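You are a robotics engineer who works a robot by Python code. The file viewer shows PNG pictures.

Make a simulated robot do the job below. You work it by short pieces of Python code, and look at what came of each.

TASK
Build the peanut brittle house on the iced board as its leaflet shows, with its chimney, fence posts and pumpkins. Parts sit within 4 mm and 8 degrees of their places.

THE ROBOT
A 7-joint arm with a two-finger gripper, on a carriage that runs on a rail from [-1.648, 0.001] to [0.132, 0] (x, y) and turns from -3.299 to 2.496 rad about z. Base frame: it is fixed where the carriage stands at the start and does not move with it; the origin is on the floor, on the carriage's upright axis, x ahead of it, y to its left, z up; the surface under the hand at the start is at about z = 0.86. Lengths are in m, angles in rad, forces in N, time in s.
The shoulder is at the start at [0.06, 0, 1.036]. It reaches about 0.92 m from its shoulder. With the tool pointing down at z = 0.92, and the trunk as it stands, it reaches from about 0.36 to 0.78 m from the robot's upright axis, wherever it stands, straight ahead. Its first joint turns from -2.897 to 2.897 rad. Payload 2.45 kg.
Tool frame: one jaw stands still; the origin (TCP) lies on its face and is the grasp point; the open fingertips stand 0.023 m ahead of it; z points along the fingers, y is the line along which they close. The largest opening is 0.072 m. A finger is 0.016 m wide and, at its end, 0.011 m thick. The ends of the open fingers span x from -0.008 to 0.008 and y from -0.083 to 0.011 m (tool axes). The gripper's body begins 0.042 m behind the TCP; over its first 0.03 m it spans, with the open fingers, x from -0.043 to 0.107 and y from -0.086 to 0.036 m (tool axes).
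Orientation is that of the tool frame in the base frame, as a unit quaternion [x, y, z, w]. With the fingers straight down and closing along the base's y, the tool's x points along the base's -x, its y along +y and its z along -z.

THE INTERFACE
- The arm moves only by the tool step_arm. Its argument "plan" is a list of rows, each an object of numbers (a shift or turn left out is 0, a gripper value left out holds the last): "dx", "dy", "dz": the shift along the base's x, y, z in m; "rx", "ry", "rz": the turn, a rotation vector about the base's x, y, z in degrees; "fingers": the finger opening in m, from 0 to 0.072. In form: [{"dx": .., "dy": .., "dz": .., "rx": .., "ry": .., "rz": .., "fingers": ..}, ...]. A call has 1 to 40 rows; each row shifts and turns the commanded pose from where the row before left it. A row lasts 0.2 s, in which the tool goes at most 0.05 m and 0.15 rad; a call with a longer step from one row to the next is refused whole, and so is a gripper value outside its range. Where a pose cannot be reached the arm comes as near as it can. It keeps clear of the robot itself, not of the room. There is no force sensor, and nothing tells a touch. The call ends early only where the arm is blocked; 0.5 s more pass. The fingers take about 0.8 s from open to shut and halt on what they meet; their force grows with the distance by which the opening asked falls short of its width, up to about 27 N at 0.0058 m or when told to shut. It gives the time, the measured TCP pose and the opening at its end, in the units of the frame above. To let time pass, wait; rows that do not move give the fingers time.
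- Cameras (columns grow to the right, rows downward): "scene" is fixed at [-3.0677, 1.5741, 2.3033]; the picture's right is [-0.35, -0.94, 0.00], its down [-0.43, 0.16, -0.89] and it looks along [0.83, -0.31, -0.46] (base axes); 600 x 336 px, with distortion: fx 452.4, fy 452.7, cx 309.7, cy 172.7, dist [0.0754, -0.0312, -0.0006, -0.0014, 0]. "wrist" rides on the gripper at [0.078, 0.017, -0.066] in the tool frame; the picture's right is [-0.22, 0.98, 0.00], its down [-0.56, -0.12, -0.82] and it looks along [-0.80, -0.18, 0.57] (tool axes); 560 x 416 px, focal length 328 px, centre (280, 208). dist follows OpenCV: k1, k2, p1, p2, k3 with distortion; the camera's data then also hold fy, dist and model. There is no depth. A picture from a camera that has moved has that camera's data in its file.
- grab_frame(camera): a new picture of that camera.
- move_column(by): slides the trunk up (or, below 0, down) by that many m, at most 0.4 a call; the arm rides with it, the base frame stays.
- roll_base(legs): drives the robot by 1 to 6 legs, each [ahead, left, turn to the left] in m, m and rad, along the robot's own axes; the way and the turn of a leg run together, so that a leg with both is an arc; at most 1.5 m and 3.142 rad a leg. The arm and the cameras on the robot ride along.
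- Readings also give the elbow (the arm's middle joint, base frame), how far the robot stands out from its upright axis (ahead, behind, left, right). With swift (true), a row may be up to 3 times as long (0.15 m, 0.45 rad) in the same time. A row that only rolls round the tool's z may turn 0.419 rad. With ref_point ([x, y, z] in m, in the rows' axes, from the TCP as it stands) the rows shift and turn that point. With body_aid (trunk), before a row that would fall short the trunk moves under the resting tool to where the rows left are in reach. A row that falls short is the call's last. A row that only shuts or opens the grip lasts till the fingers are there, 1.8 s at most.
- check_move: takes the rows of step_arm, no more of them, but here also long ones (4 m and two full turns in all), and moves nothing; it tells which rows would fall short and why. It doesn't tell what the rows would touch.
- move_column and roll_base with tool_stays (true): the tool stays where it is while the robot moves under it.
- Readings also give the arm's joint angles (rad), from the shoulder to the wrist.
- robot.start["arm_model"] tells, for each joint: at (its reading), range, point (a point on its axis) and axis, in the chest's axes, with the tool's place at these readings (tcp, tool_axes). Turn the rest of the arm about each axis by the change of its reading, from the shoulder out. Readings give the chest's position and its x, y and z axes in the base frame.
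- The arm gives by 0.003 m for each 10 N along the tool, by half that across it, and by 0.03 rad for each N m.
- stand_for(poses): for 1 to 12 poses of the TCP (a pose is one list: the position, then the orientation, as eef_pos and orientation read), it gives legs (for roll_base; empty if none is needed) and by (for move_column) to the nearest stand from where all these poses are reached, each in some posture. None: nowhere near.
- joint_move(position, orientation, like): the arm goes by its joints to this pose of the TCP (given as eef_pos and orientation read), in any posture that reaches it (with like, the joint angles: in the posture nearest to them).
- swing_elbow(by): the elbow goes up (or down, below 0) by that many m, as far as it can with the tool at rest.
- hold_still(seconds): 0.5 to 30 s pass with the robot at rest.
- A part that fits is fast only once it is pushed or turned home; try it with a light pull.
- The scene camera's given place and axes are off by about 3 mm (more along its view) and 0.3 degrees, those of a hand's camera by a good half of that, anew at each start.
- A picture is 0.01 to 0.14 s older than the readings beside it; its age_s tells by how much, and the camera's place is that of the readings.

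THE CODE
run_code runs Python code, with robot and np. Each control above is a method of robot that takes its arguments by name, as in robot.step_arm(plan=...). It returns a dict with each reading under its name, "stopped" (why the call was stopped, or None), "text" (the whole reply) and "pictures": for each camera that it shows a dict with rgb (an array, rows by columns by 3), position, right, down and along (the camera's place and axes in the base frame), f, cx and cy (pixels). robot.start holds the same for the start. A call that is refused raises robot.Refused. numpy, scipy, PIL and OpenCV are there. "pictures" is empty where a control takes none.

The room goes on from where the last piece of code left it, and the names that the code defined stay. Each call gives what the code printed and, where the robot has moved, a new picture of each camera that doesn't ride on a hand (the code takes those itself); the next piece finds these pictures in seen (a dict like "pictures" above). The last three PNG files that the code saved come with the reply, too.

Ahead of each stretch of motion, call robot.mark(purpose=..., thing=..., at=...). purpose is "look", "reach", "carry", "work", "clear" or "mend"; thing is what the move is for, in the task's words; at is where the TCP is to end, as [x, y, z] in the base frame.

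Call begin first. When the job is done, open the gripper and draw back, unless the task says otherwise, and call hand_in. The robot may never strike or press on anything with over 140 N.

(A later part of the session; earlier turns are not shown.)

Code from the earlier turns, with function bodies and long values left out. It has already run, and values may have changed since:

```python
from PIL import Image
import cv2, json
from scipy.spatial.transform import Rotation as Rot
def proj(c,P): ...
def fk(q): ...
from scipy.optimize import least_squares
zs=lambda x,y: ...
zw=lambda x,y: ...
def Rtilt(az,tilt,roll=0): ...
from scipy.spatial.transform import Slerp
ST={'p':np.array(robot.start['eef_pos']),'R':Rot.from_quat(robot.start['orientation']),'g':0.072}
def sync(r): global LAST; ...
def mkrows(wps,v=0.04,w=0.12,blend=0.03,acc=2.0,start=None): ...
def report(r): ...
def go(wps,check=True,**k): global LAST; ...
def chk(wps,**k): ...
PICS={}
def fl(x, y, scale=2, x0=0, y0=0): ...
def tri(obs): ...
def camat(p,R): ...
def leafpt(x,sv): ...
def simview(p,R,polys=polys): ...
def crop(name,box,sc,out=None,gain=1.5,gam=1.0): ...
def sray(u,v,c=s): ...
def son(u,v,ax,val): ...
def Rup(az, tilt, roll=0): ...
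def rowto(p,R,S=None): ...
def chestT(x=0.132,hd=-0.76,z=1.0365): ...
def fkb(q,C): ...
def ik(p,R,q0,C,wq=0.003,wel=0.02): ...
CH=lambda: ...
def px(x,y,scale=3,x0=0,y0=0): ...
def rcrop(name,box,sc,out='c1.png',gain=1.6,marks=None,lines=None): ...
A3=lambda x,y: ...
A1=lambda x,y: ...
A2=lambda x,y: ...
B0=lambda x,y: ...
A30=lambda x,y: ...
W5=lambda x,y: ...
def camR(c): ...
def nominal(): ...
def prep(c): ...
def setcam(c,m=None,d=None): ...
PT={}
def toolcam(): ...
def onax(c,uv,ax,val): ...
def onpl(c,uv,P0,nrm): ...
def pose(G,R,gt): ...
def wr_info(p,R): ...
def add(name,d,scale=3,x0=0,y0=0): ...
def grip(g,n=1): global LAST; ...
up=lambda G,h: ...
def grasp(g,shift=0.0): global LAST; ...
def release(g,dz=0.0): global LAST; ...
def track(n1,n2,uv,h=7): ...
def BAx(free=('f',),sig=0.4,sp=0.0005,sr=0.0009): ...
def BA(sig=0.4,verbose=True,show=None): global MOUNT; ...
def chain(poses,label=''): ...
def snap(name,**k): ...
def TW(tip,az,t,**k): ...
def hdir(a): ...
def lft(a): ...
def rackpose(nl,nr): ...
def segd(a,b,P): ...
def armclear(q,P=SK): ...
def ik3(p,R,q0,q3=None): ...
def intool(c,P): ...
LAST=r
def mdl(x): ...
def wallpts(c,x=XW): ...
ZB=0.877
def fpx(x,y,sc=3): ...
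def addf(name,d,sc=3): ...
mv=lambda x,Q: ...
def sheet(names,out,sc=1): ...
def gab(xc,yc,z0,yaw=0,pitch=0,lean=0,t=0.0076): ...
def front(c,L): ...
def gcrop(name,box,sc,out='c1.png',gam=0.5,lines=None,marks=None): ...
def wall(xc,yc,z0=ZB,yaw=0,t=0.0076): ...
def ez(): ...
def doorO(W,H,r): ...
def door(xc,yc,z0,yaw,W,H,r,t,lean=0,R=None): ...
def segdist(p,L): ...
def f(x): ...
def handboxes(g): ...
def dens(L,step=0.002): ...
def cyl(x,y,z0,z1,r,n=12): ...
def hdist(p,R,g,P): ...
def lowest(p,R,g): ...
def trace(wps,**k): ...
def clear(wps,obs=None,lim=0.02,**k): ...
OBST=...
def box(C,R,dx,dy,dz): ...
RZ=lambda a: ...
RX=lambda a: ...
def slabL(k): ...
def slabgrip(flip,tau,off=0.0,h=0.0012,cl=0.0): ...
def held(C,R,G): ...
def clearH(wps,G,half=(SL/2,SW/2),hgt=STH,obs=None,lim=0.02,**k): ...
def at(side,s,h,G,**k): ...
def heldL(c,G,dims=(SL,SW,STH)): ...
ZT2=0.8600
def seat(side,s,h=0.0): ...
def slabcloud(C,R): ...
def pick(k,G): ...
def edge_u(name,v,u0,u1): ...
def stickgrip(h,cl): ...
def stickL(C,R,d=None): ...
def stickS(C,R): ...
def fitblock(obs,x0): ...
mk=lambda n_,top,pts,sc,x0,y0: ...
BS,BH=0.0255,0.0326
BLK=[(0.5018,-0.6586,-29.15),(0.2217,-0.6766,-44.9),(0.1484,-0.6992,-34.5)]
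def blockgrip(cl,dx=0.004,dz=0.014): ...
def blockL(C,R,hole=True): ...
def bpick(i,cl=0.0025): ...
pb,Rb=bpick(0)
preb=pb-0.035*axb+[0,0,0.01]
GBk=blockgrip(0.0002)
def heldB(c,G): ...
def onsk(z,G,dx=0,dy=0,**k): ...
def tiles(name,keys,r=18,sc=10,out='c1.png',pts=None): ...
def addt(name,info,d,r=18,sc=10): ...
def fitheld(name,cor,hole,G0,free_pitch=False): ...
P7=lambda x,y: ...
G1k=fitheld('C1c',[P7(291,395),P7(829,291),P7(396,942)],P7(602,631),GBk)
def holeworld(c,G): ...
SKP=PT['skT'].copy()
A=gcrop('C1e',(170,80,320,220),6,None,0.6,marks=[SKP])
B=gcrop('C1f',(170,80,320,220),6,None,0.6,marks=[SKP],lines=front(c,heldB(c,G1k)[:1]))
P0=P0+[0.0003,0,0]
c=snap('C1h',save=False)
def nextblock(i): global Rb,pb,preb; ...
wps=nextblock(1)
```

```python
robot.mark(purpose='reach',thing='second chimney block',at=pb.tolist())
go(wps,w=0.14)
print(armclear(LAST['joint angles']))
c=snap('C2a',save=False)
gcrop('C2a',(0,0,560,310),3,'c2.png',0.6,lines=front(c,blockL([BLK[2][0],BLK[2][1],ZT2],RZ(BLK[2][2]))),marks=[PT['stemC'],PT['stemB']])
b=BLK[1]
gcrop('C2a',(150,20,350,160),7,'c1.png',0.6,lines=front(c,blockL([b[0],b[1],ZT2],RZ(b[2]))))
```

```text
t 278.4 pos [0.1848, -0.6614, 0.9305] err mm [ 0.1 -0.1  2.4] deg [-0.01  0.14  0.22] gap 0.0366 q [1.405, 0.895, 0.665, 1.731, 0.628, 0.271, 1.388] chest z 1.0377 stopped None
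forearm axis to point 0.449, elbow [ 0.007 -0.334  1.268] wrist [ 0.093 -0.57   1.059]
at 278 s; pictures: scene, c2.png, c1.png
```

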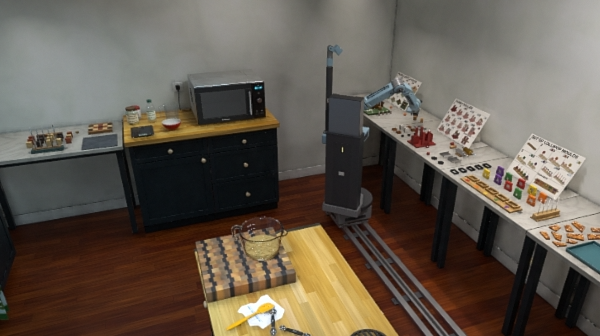

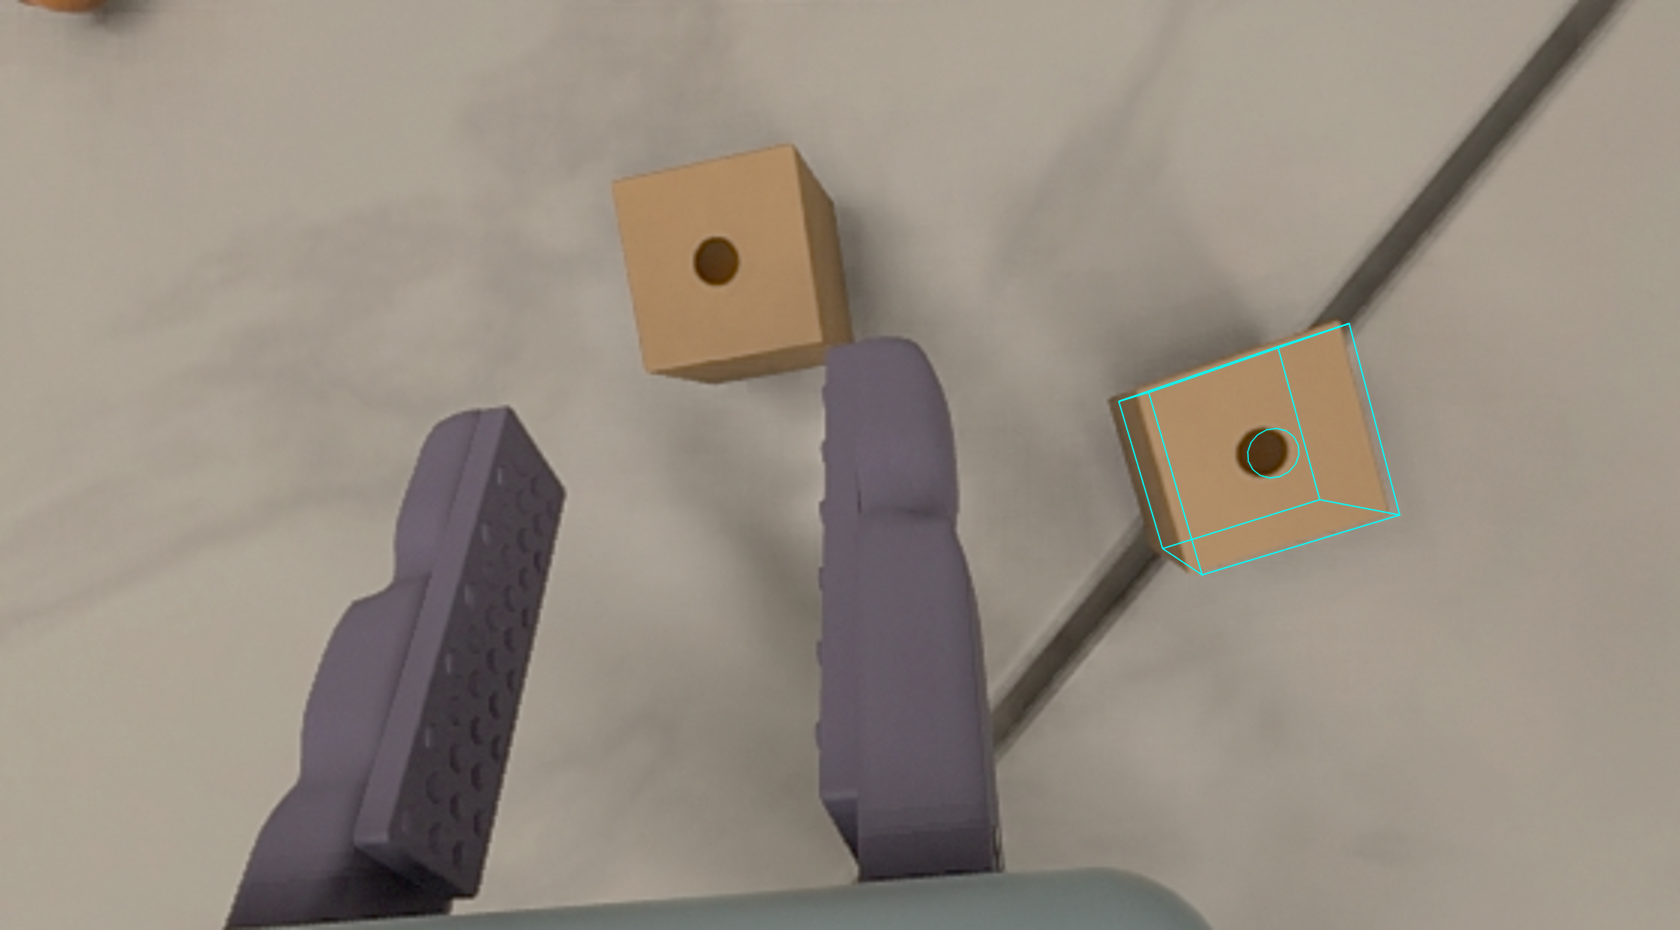

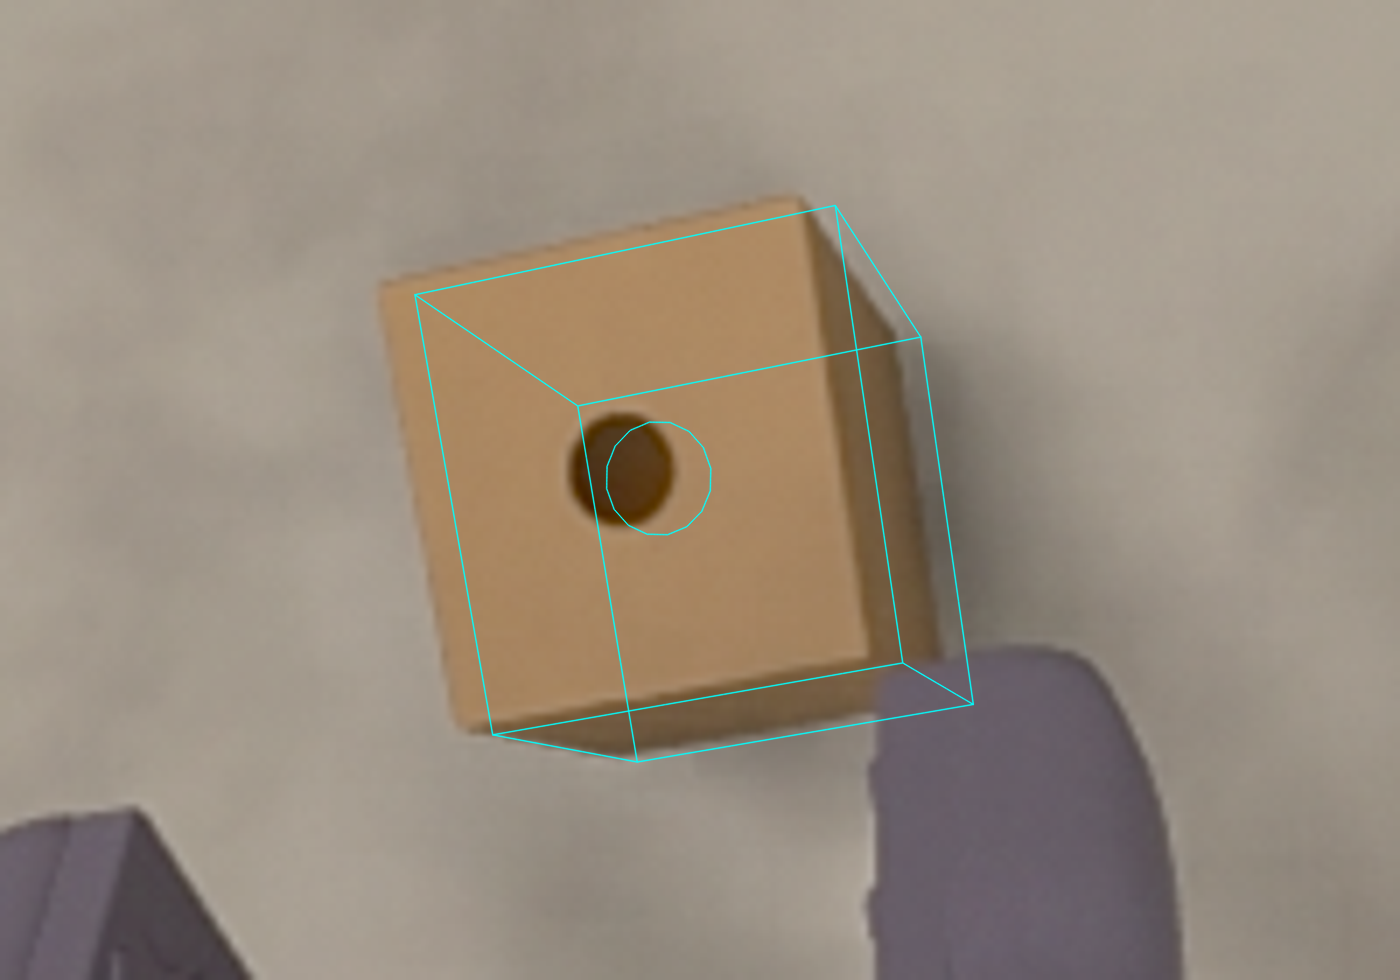

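```python
H2=onax(c,px(621,469,7,150,20),2,0.8928);H3=onax(c,px(1262,452),2,0.8928);d=c['ptrue']-c['cmd']['p'];print(H2,H3,d)
BLK[1]=(H2[0]-d[0],H2[1]-d[1],-44.9);BLK[2]=(H3[0]-d[0]/2,H3[1]-d[1]/2,-34.5)
pb,Rb=bpick(1);pb=pb-[0,0,0.001]
go([dict(p=pb,v=0.016)])
grasp(0.018,0.0026)
c=snap('C2b',save=False)
gcrop('C2b',(150,60,350,220),7,'c1.png',0.6,lines=front(c,heldB(c,G1k)))
OBST.pop('block2')
def carryblock(G):
    w1=onsk(0.995,G,b=0.012);w2=onsk(0.977,G,v=0.012)
    sl=Slerp([0,1],Rot.concatenate([ST['R'],w1['R']]))
    return [dict(p=ST['p']+[0.0,0.01,0.075],R=sl(0.1),v=0.03,b=0.04),dict(p=w1['p']+[-0.05,-0.03,0.002],R=w1['R'],b=0.03),w1,w2]
wps=carryblock(G1k)
clear(wps,lim=0.025);clearH(wps,G1k,half=(BS/2,BS/2),hgt=BH,lim=0.025);r=chk(wps,v=0.035)
```

```text
[ 0.2238 -0.6757  0.8928] [ 0.1496 -0.6985  0.8928] [-0.0003  0.0009  0.0022]
t 279.6 pos [0.2041, -0.678, 0.8956] err mm [-0.5  0.8  1.7] deg [-0.13  0.3   0.02] gap 0.0366 q [1.346, 0.983, 0.656, 1.672, 0.646, 0.215, 1.384] chest z 1.0377 stopped None
t 280.8 pos [0.2053, -0.6761, 0.8963] err mm [-1.1  0.8  2.4] deg [-0.09  0.12  0.04] gap 0.0247 q [1.347, 0.983, 0.661, 1.679, 0.651, 0.206, 1.384] chest z 1.0377 stopped None
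clearance: skewer 18.0 mm (movtip, row 15.0/15); block3 17.9 mm (body, row 0.0/15) | lowest z 0.8719
held part clearance: skewer 4.0 mm (row 15.0/15); slab3 18.8 mm (row 15.0/15); slab4 18.9 mm (row 15.0/15); ridge 18.0 mm (row 14.3/15)
16 rows
every row is in reach
at 281 s; pictures: scene, c1.png
```

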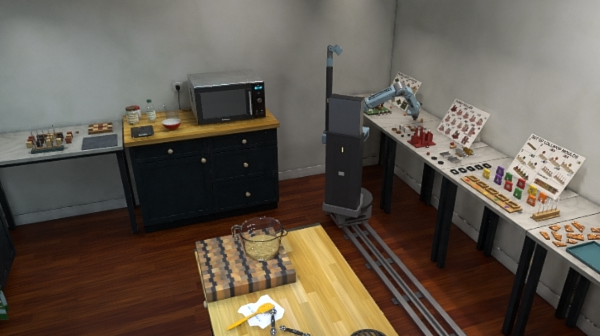

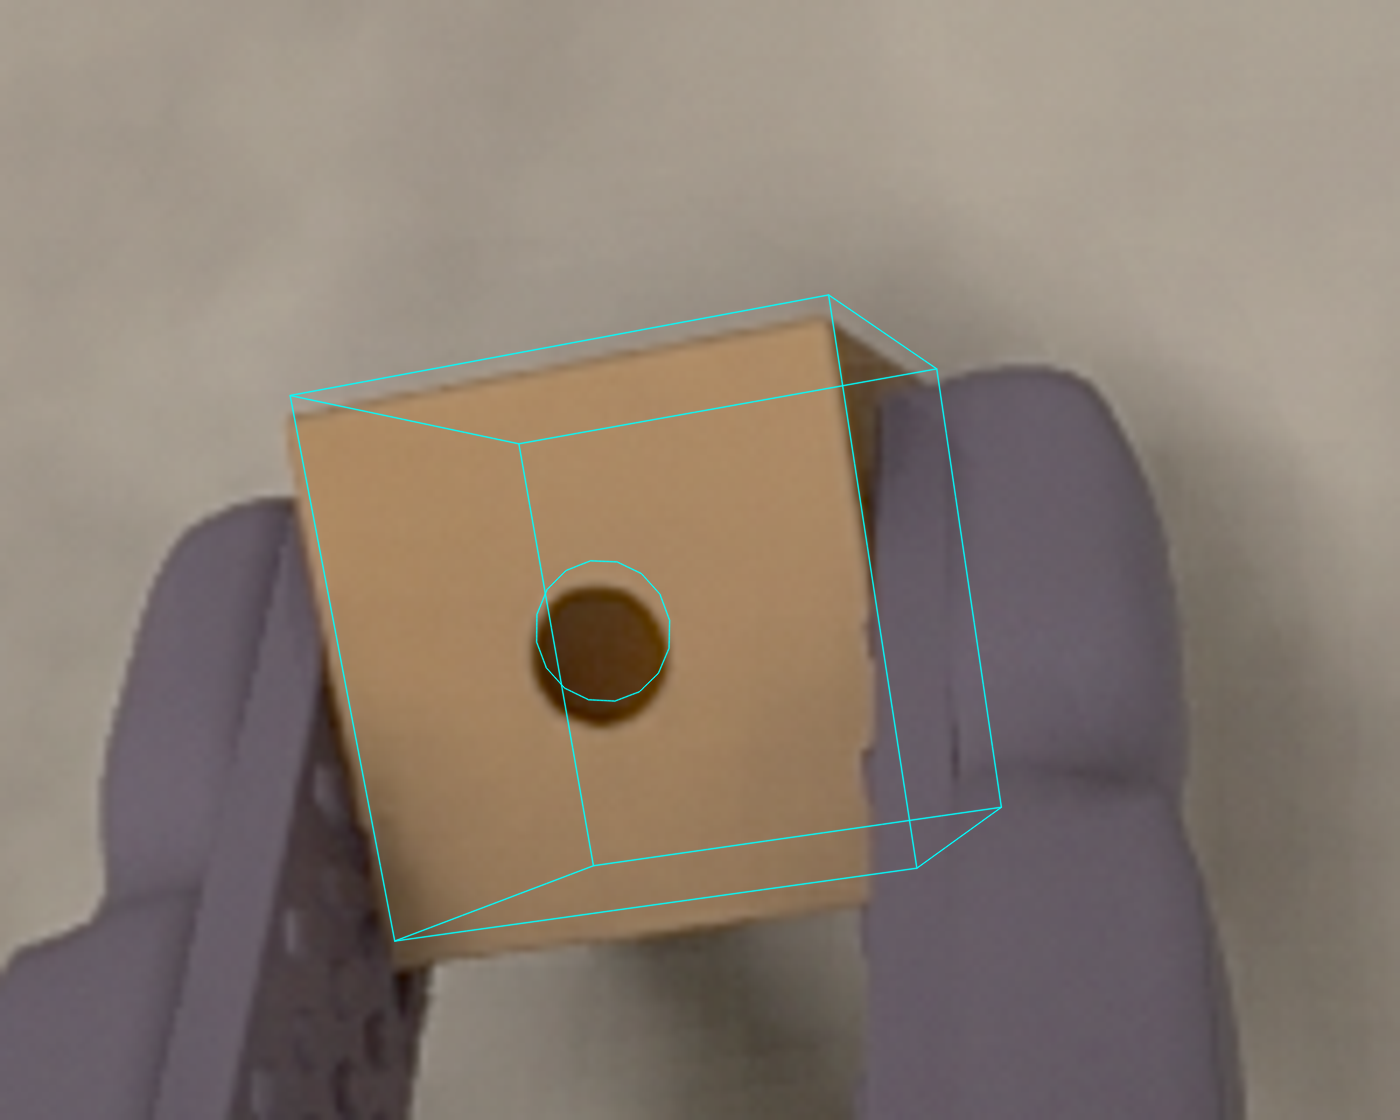

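```python
G2k=fitheld('C2b',[P7(287,417),P7(826,315),P7(394,969)],P7(600,656),GBk)
offs=P0-onsk(0.978,G1k)['p'];offs[2]=0;print(offs)
wps=carryblock(G2k)
for w_ in wps[1:]: w_['p']=w_['p']+offs
robot.mark(purpose='carry',thing='second chimney block',at=onsk(ZB+BH,G2k)['p'].tolist())
go(wps,v=0.035)
c=snap('C2c',save=False)
gcrop('C2c',(150,60,350,220),5,'c2.png',0.6,lines=front(c,heldB(c,G2k)))
info=tiles('C2c',['sock3','sock4','K1','K2','stemA','stopBN'])
```

```text
fit [ 0.0008  0.0004 -0.0001  0.0037] [-0.2  0.2  0.2  0.4 -0.4 -0.3  0.1 -0.1  0.   0.1]
[ 0.0006 -0.0003  0.    ]
t 284.4 pos [0.5151, -0.4939, 1.0134] err mm [-0.8  2.3  1.7] deg [-0.12 -0.03 -0.3 ] gap 0.0247 q [0.906, 0.709, 0.766, 1.824, 0.426, 0.497, 1.433] chest z 1.0371 stopped None
at 284 s; pictures: scene, c2.png, c1.png
```

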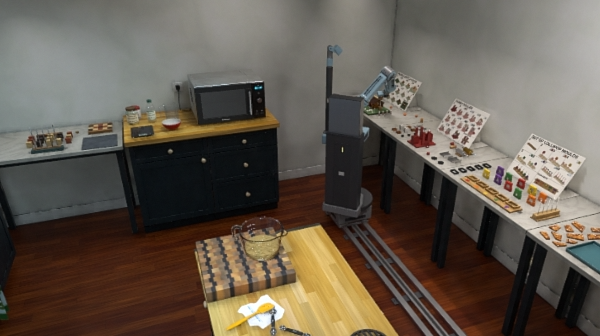

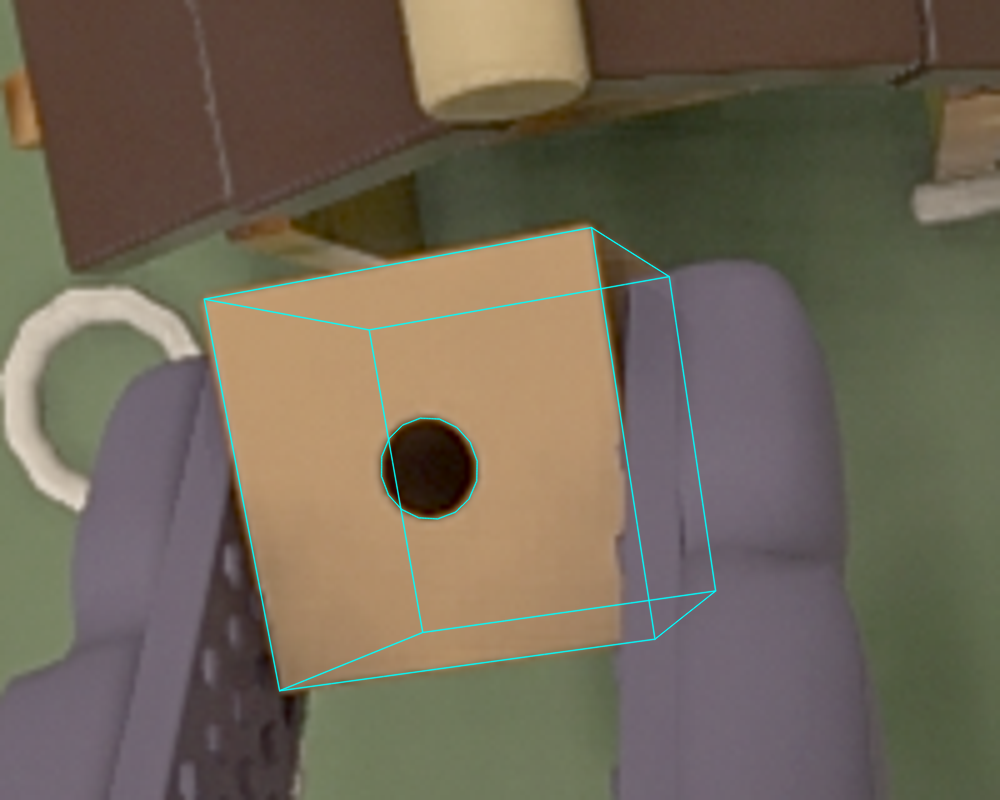

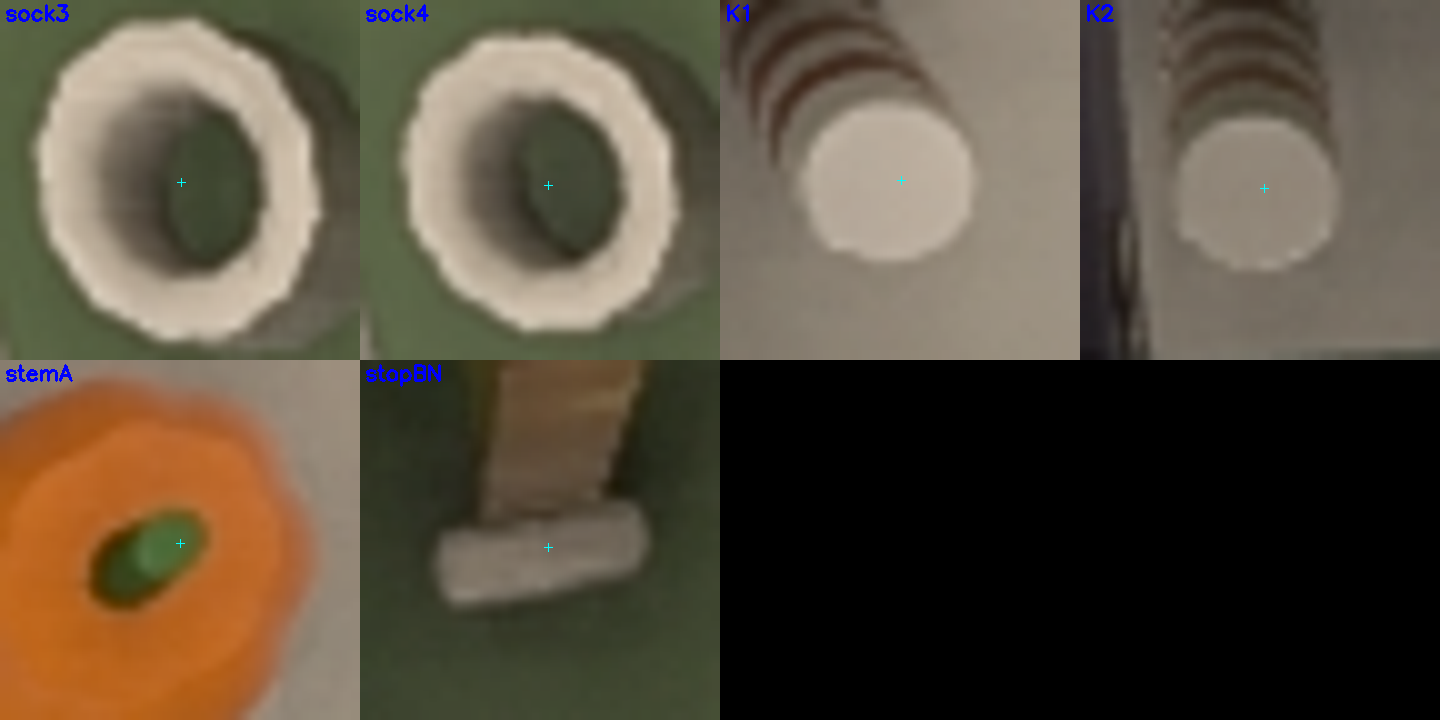

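```python
addt('C2c',info,dict(sock3=(177,181),sock4=(541,182),K1=(889,181),K2=(1256,194),stemA=(172,544),stopBN=(541,552)))
def match(n0,n1,uv,r=12,s=8):
    g0=cv2.cvtColor(PICS[n0]['rgb'],cv2.COLOR_RGB2GRAY).astype(np.float32);g1=cv2.cvtColor(PICS[n1]['rgb'],cv2.COLOR_RGB2GRAY).astype(np.float32)
    u,v=map(int,np.round(uv));T=g0[v-r:v+r+1,u-r:u+r+1];I=g1[v-r-s:v+r+s+1,u-r-s:u+r+s+1]
    M=cv2.matchTemplate(I,T,cv2.TM_CCOEFF_NORMED);j,i=np.unravel_index(M.argmax(),M.shape)
    sub=lambda a,b,c_:0.5*(a-c_)/(a-2*b+c_)
    return np.array(uv)+[i-s+sub(*M[j,i-1:i+2]),j-s+sub(*M[j-1:j+2,i])],M.max()
def resect(n1,n0='C1c'):
    c0=PICS[n0];c=PICS[n1]
    REF=[(proj(c0,PT[k]),PT[k]) for k in ('sock3','sock4','K1','K2','stemA','stopBN')]
    for uv,z in (((264,75),0.975),((233,80),0.975),((388,68),0.928),((163,110),0.928),((418,218),0.877),((121,251),0.877)):
        REF.append((np.array(uv,float),onax(c0,uv,2,z)))
    ob=[]
    for uv,P in REF:
        try:
            m,q=match(n0,n1,uv)
            if q>0.9: ob.append((m,P))
        except Exception as e: pass
    def f(d):
        setcam(c,None,d);return np.r_[np.concatenate([proj(c,P)-m for m,P in ob])/0.25,d[:3]/0.002,d[3:]/0.003]
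    r=least_squares(f,np.zeros(6),x_scale=1e-3);f(r.x);c['d']=r.x;print(len(ob),'points, rms px',(r.fun[:-6]*0.25).std().round(2),c['ptrue'],c['cmd']['p'])
resect('C2c')
C,Rs=holeworld(PICS['C2c'],G2k);print('hole bottom - skewer tip mm',((C-SKP)*1000).round(2),Rs.as_rotvec(degrees=True))
```

```text
11 points, rms px 0.13 [ 0.515  -0.4947  1.0133] [ 0.5159 -0.4962  1.0117]
hole bottom - skewer tip mm [-0.27  1.05  5.76] [-0.1891 -0.0683 -0.1494]
at 284 s; pictures: none, as the robot has not moved
```

```python
P0b=ST['p']+[0.00045,-0.00115,0]
go([dict(p=up(P0b,-0.002),v=0.003,b=0.0005),dict(p=up(P0b,-0.011),v=0.005)])
c=snap('C2d',save=False)
gcrop('C2d',(150,60,350,220),5,'c1.png',0.6,lines=front(c,heldB(c,G2k)))
print(((holeworld(c,G2k)[0]-SKP)*1000).round(2))
```

```text
t 285.4 pos [0.5147, -0.497, 1.0017] err mm [-1.7  0.4  1. ] deg [-0.12  0.07 -0.3 ] gap 0.0247 q [0.902, 0.733, 0.764, 1.827, 0.431, 0.475, 1.422] chest z 1.0371 stopped None
[-0.66 -0.5  -5.52]
at 285 s; pictures: scene, c1.png
```

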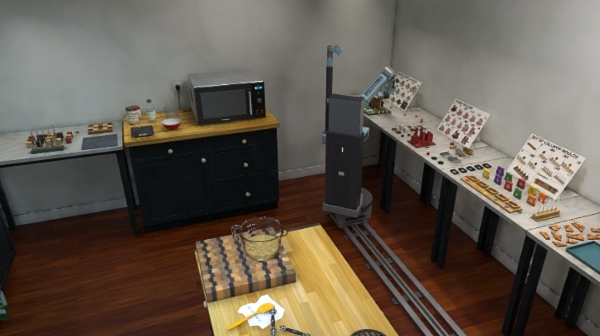

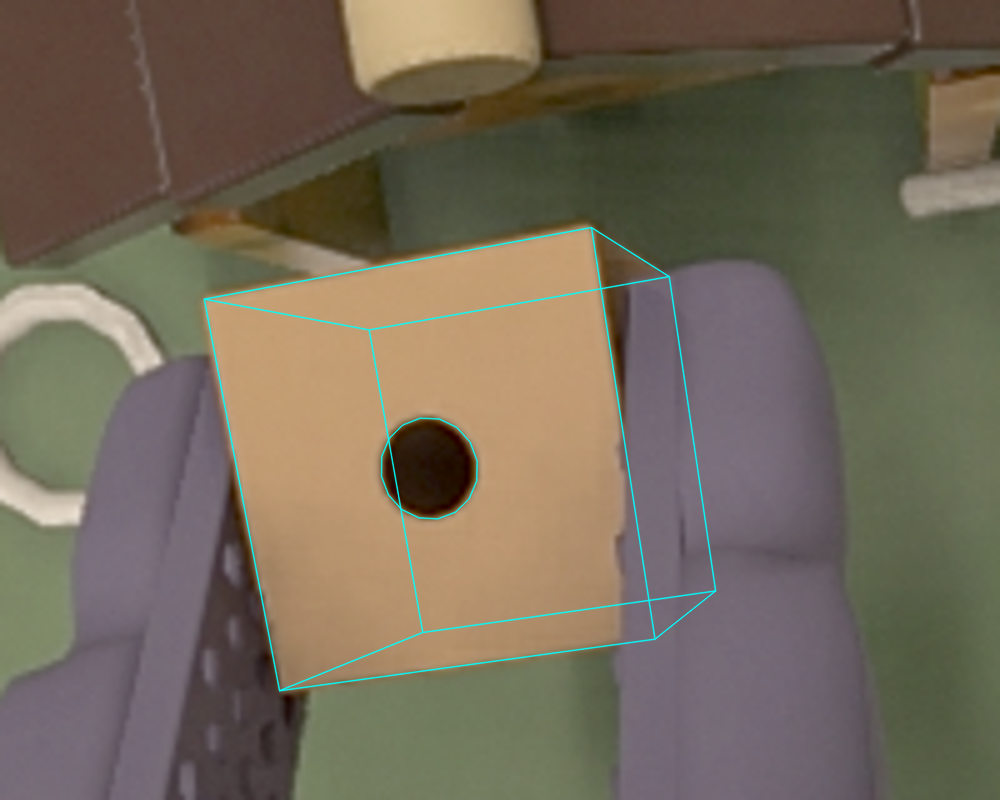

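```python
go([dict(p=[P0b[0],P0b[1],0.949],v=0.016,b=0),dict(p=[P0b[0],P0b[1],0.9422],v=0.006)])
c=snap('C2e',save=False)
A=gcrop('C2e',(130,70,330,220),4.5,None,0.6)
print(holeworld(c,G2k)[0])
robot.mark(purpose='clear',thing='second chimney block',at=(ST['p']-0.05*ST['R'].apply([0,0,1])).tolist())
release(0.037)
c=snap('C2f',save=False)
B=gcrop('C2f',(130,70,330,220),4.5,None,0.6)
Image.fromarray(np.hstack([A,B])).save('c1.png')
OBST['chim2']=dens(box([SKP[0],SKP[1],ZB+BH],RZ(0),BS,BS,BH))
cS=PICS['Su']
NB=[onax(cS,px(*p),2,z) for p,z in (((70,690),0.868),((540,803),0.868),((605,785),0.868),((470,615),0.868),((207,461),0.885),((115,498),0.885),((268,386),0.86),((77,184),0.86))]
print(np.round(NB,3))
OBST['neigh']=np.array([[p[0],p[1],z] for p,z in zip(NB,(0.87,0.87,0.87,0.87,0.89,0.89,0.89,0.89))])
wps=nextblock(2)
clear(wps,lim=0.025);r=chk(wps);print({n_:round(hdist(pb,Rb,0.037,P)[0]*1000,1) for n_,P in OBST.items() if hdist(pb,Rb,0.037,P)[0]<0.04})
```

```text
t 286.9 pos [0.516, -0.4968, 0.9475] err mm [-0.4  0.6  5.3] deg [-0.12 -0.18 -0.3 ] gap 0.0247 q [0.918, 0.86, 0.792, 1.854, 0.438, 0.34, 1.393] chest z 1.0378 stopped None
[ 0.5278 -0.4841  0.9129]
t 287.5 pos [0.5154, -0.4963, 0.9439] err mm [-1.   1.1  1.7] deg [ 0.03  0.22 -0.36] gap 0.0367 q [0.911, 0.862, 0.782, 1.852, 0.436, 0.342, 1.395] chest z 1.0375 stopped None
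[[-0.019 -0.569  0.868]
 [ 0.051 -0.639  0.868]
 [ 0.07  -0.638  0.868]
 [ 0.076 -0.581  0.868]
 [ 0.077 -0.529  0.885]
 [ 0.058 -0.529  0.885]
 [ 0.072 -0.531  0.86 ]
 [ 0.072 -0.496  0.86 ]]
clearance: walls 19.5 mm (movtip, row 0.0/16); skewer 12.0 mm (fixtip, row 0.0/16); slab1 20.5 mm (movtip, row 0.0/16); slab2 23.6 mm (fixtip, row 0.0/16); slab3 23.6 mm (movtip, row 0.0/16); slab4 23.9 mm (fixtip, row 0.0/16); block3 18.7 mm (fixtip, row 16.0/16); chim1 10.8 mm (fixtip, row 0.0/16); chim2 1.2 mm (fixtip, row 0.0/16) | lowest z 0.9062
16 rows
every row is in reach
{'block3': np.float64(1.5), 'neigh': np.float64(35.9)}
at 288 s; pictures: scene, c1.png
```

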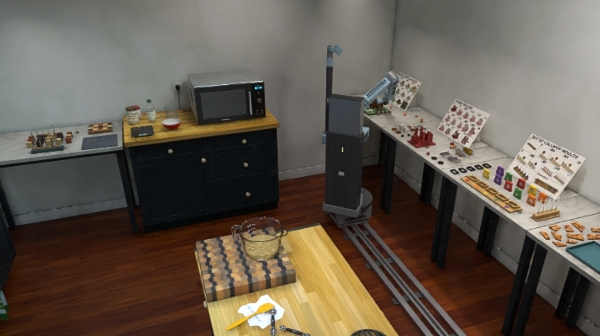

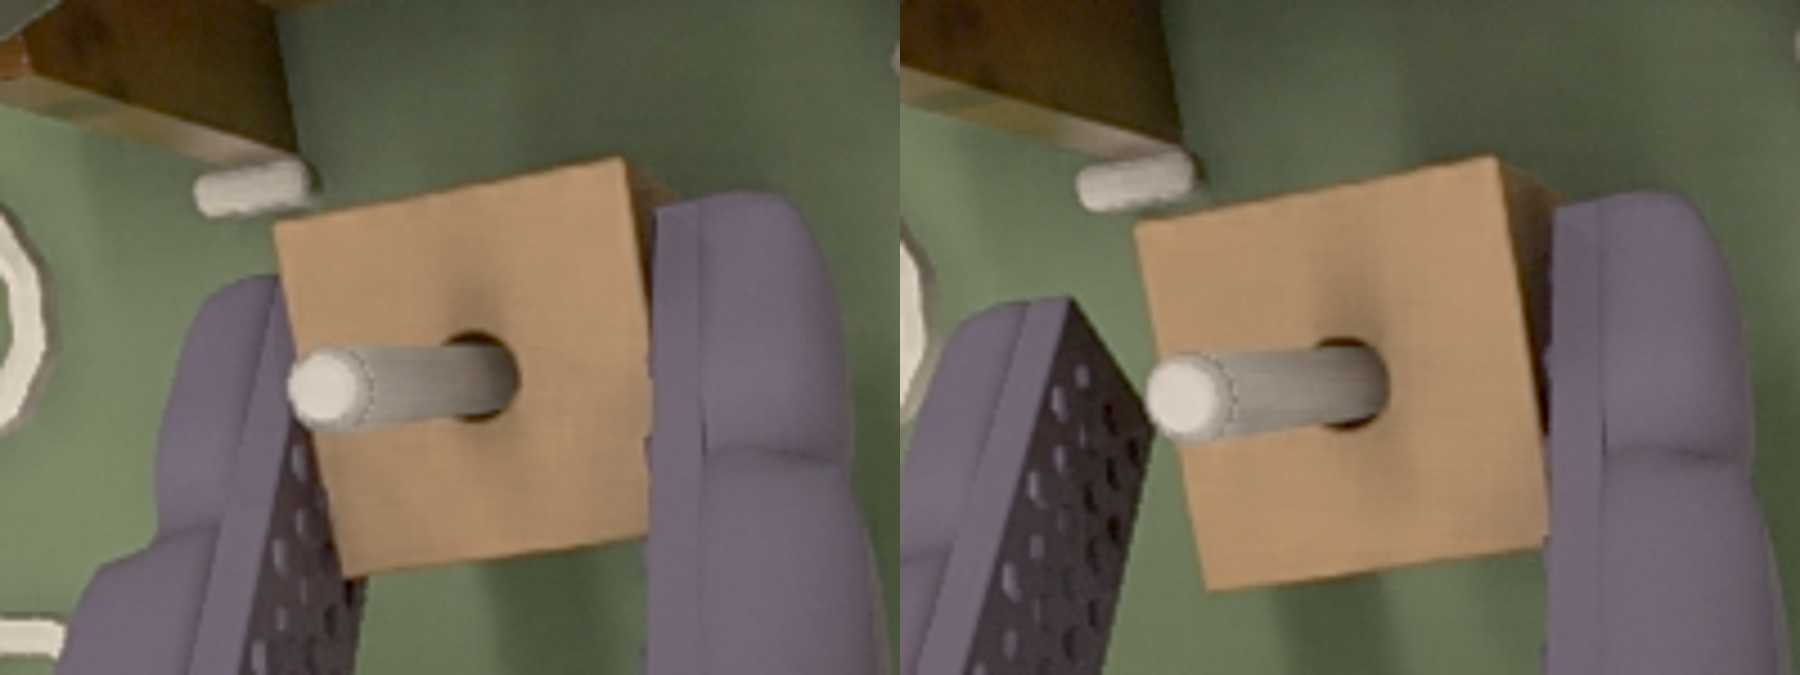

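```python
cs=seen['scene']
def sray(u,v):
    K=np.array([[cs['f'],0,cs['cx']],[0,cs.get('fy',cs['f']),cs['cy']],[0,0,1]]);x,y=cv2.undistortPoints(np.array([[[u,v]]],float),K,np.array(cs['dist']))[0,0]
    return x*np.array(cs['right'])+y*np.array(cs['down'])+np.array(cs['along'])
def son(u,v,z):
    d=sray(u,v);p=np.array(cs['position']);return (p+d*(z-p[2])/d[2]).round(3)
S16=lambda x,y:(355+(x+.5)/16-.5,70+(y+.5)/16-.5)
for nm,p in dict(block3=(1065,835),block2=(957,790),white1=(745,965),white2=(820,1005),orange1=(860,915),orange2=(925,965),grey=(980,905),cookie=(630,950)).items(): print(nm,son(*S16(*p),0.86))
Image.fromarray(cs['rgb']).crop((380,100,470,170)).resize((1260,980),Image.BICUBIC).save('c1.png')
print(son(413,143,0.86),son(430,150,0.86))
```

```text
block3 [ 0.145 -0.688  0.86 ]
block2 [ 0.228 -0.671  0.86 ]
white1 [ 0.039 -0.423  0.86 ]
white2 [-0.024 -0.43   0.86 ]
orange1 [ 0.08  -0.518  0.86 ]
orange2 [ 0.005 -0.512  0.86 ]
grey [ 0.07  -0.587  0.86 ]
cookie [ 0.08  -0.377  0.86 ]
[-0.24  -0.366  0.86 ] [-0.403 -0.414  0.86 ]
at 288 s; pictures: c1.png
```

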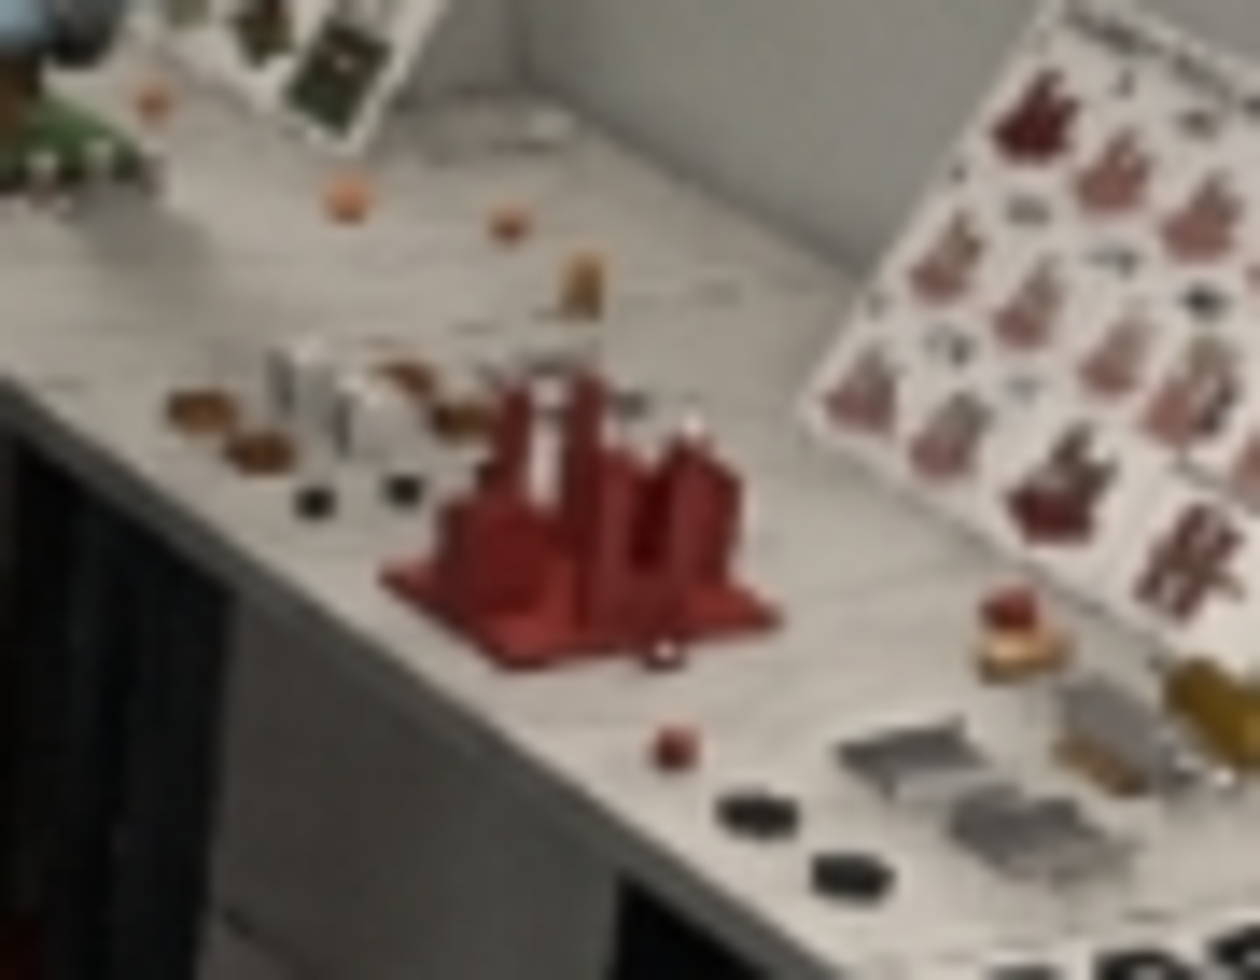

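```python
robot.mark(purpose='reach',thing='third chimney block',at=pb.tolist())
go(wps,w=0.14)
print(armclear(LAST['joint angles']))
c=snap('C3a',save=False)
b=BLK[2]
gcrop('C3a',(150,20,350,160),7,'c1.png',0.6,lines=front(c,blockL([b[0],b[1],ZT2],RZ(b[2]))))
```

```text
t 291.2 pos [0.1106, -0.6887, 0.9312] err mm [0.  1.8 3.1] deg [-0.01 -0.13  0.4 ] gap 0.0367 q [1.442, 0.988, 0.592, 1.445, 0.293, 0.709, 1.29] chest z 1.0379 stopped None
forearm axis to point 0.544, elbow [-0.017 -0.343  1.235] wrist [ 0.004 -0.617  1.059]
at 291 s; pictures: scene, c1.png
```

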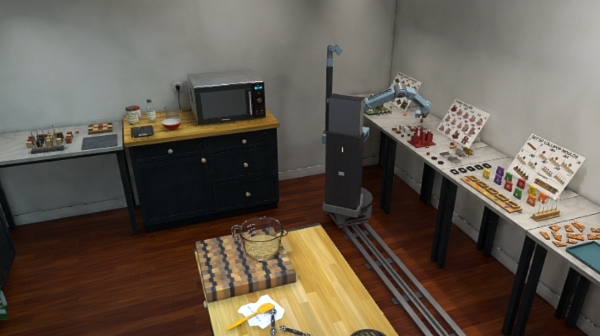

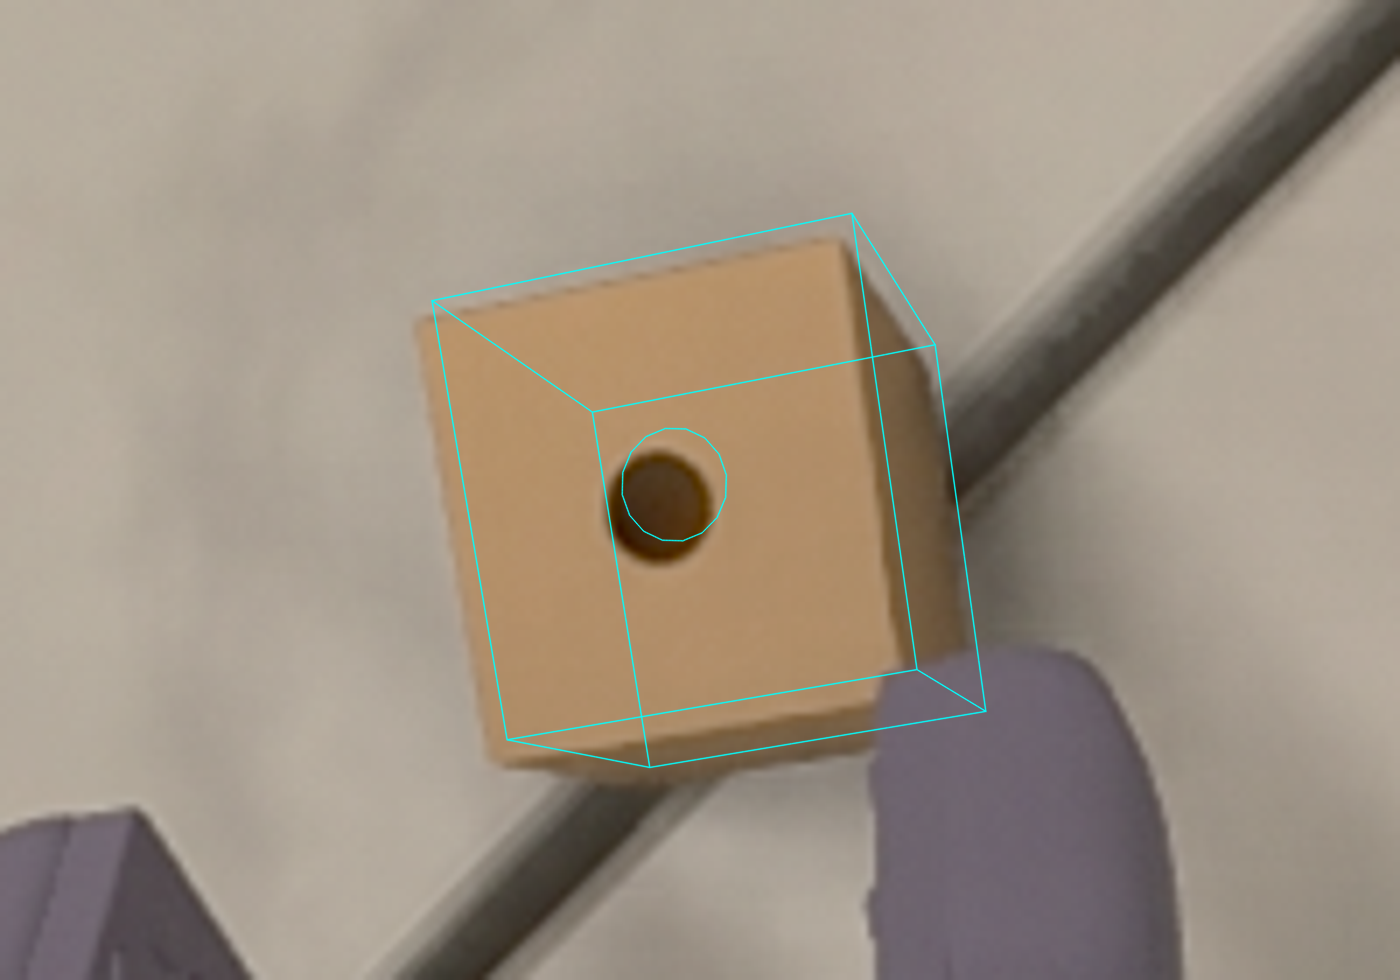

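```python
import inspect
H=onax(c,px(659,508,7,150,20),2,0.8928); d=c['ptrue']-c['cmd']['p']; print(H,d)
BLK[2]=(H[0]-d[0],H[1]-d[1],-34.5); pb,Rb=bpick(2); pb=pb-[0,0,0.001]; print(pb,ST['p'],ST['g'])
wps=[dict(p=pb,v=0.016)]
clear(wps)
```

```text
[ 0.1493 -0.6974  0.8928] [0.0002 0.0011 0.0024]
[ 0.1304 -0.7041  0.8939] [ 0.1106 -0.6905  0.9281] 0.037
clearance: block3 1.5 mm (fixtip, row 4.0/4) | lowest z 0.8719
at 291 s; pictures: none, as the robot has not moved
```

```python
robot.mark(purpose='reach',thing='third chimney block',at=[float(v) for v in pb])
go(wps); print(ez())
grasp(0.018,0.0026); print(ez())
c=snap('C3b'); gcrop('C3b',(150,60,350,220),7,'c1.png',gam=0.8)
```

```text
t 292.3 pos [0.1301, -0.7038, 0.8967] err mm [-0.3  0.3  2.8] deg [-0.11  0.12  0.19] gap 0.0367 q [1.391, 1.059, 0.579, 1.407, 0.316, 0.653, 1.29] chest z 1.0379 stopped None
[-0.3023  0.2695  2.8365]
t 293.3 pos [0.1315, -0.6999, 0.8967] err mm [-0.4  2.   2.8] deg [-0.14 -0.07 -0.2 ] gap 0.0255 q [1.396, 1.052, 0.585, 1.428, 0.33, 0.632, 1.293] chest z 1.0379 stopped None
[-0.3749  2.0268  2.8365]
at 293 s; pictures: scene, C3b.png, c1.png
```

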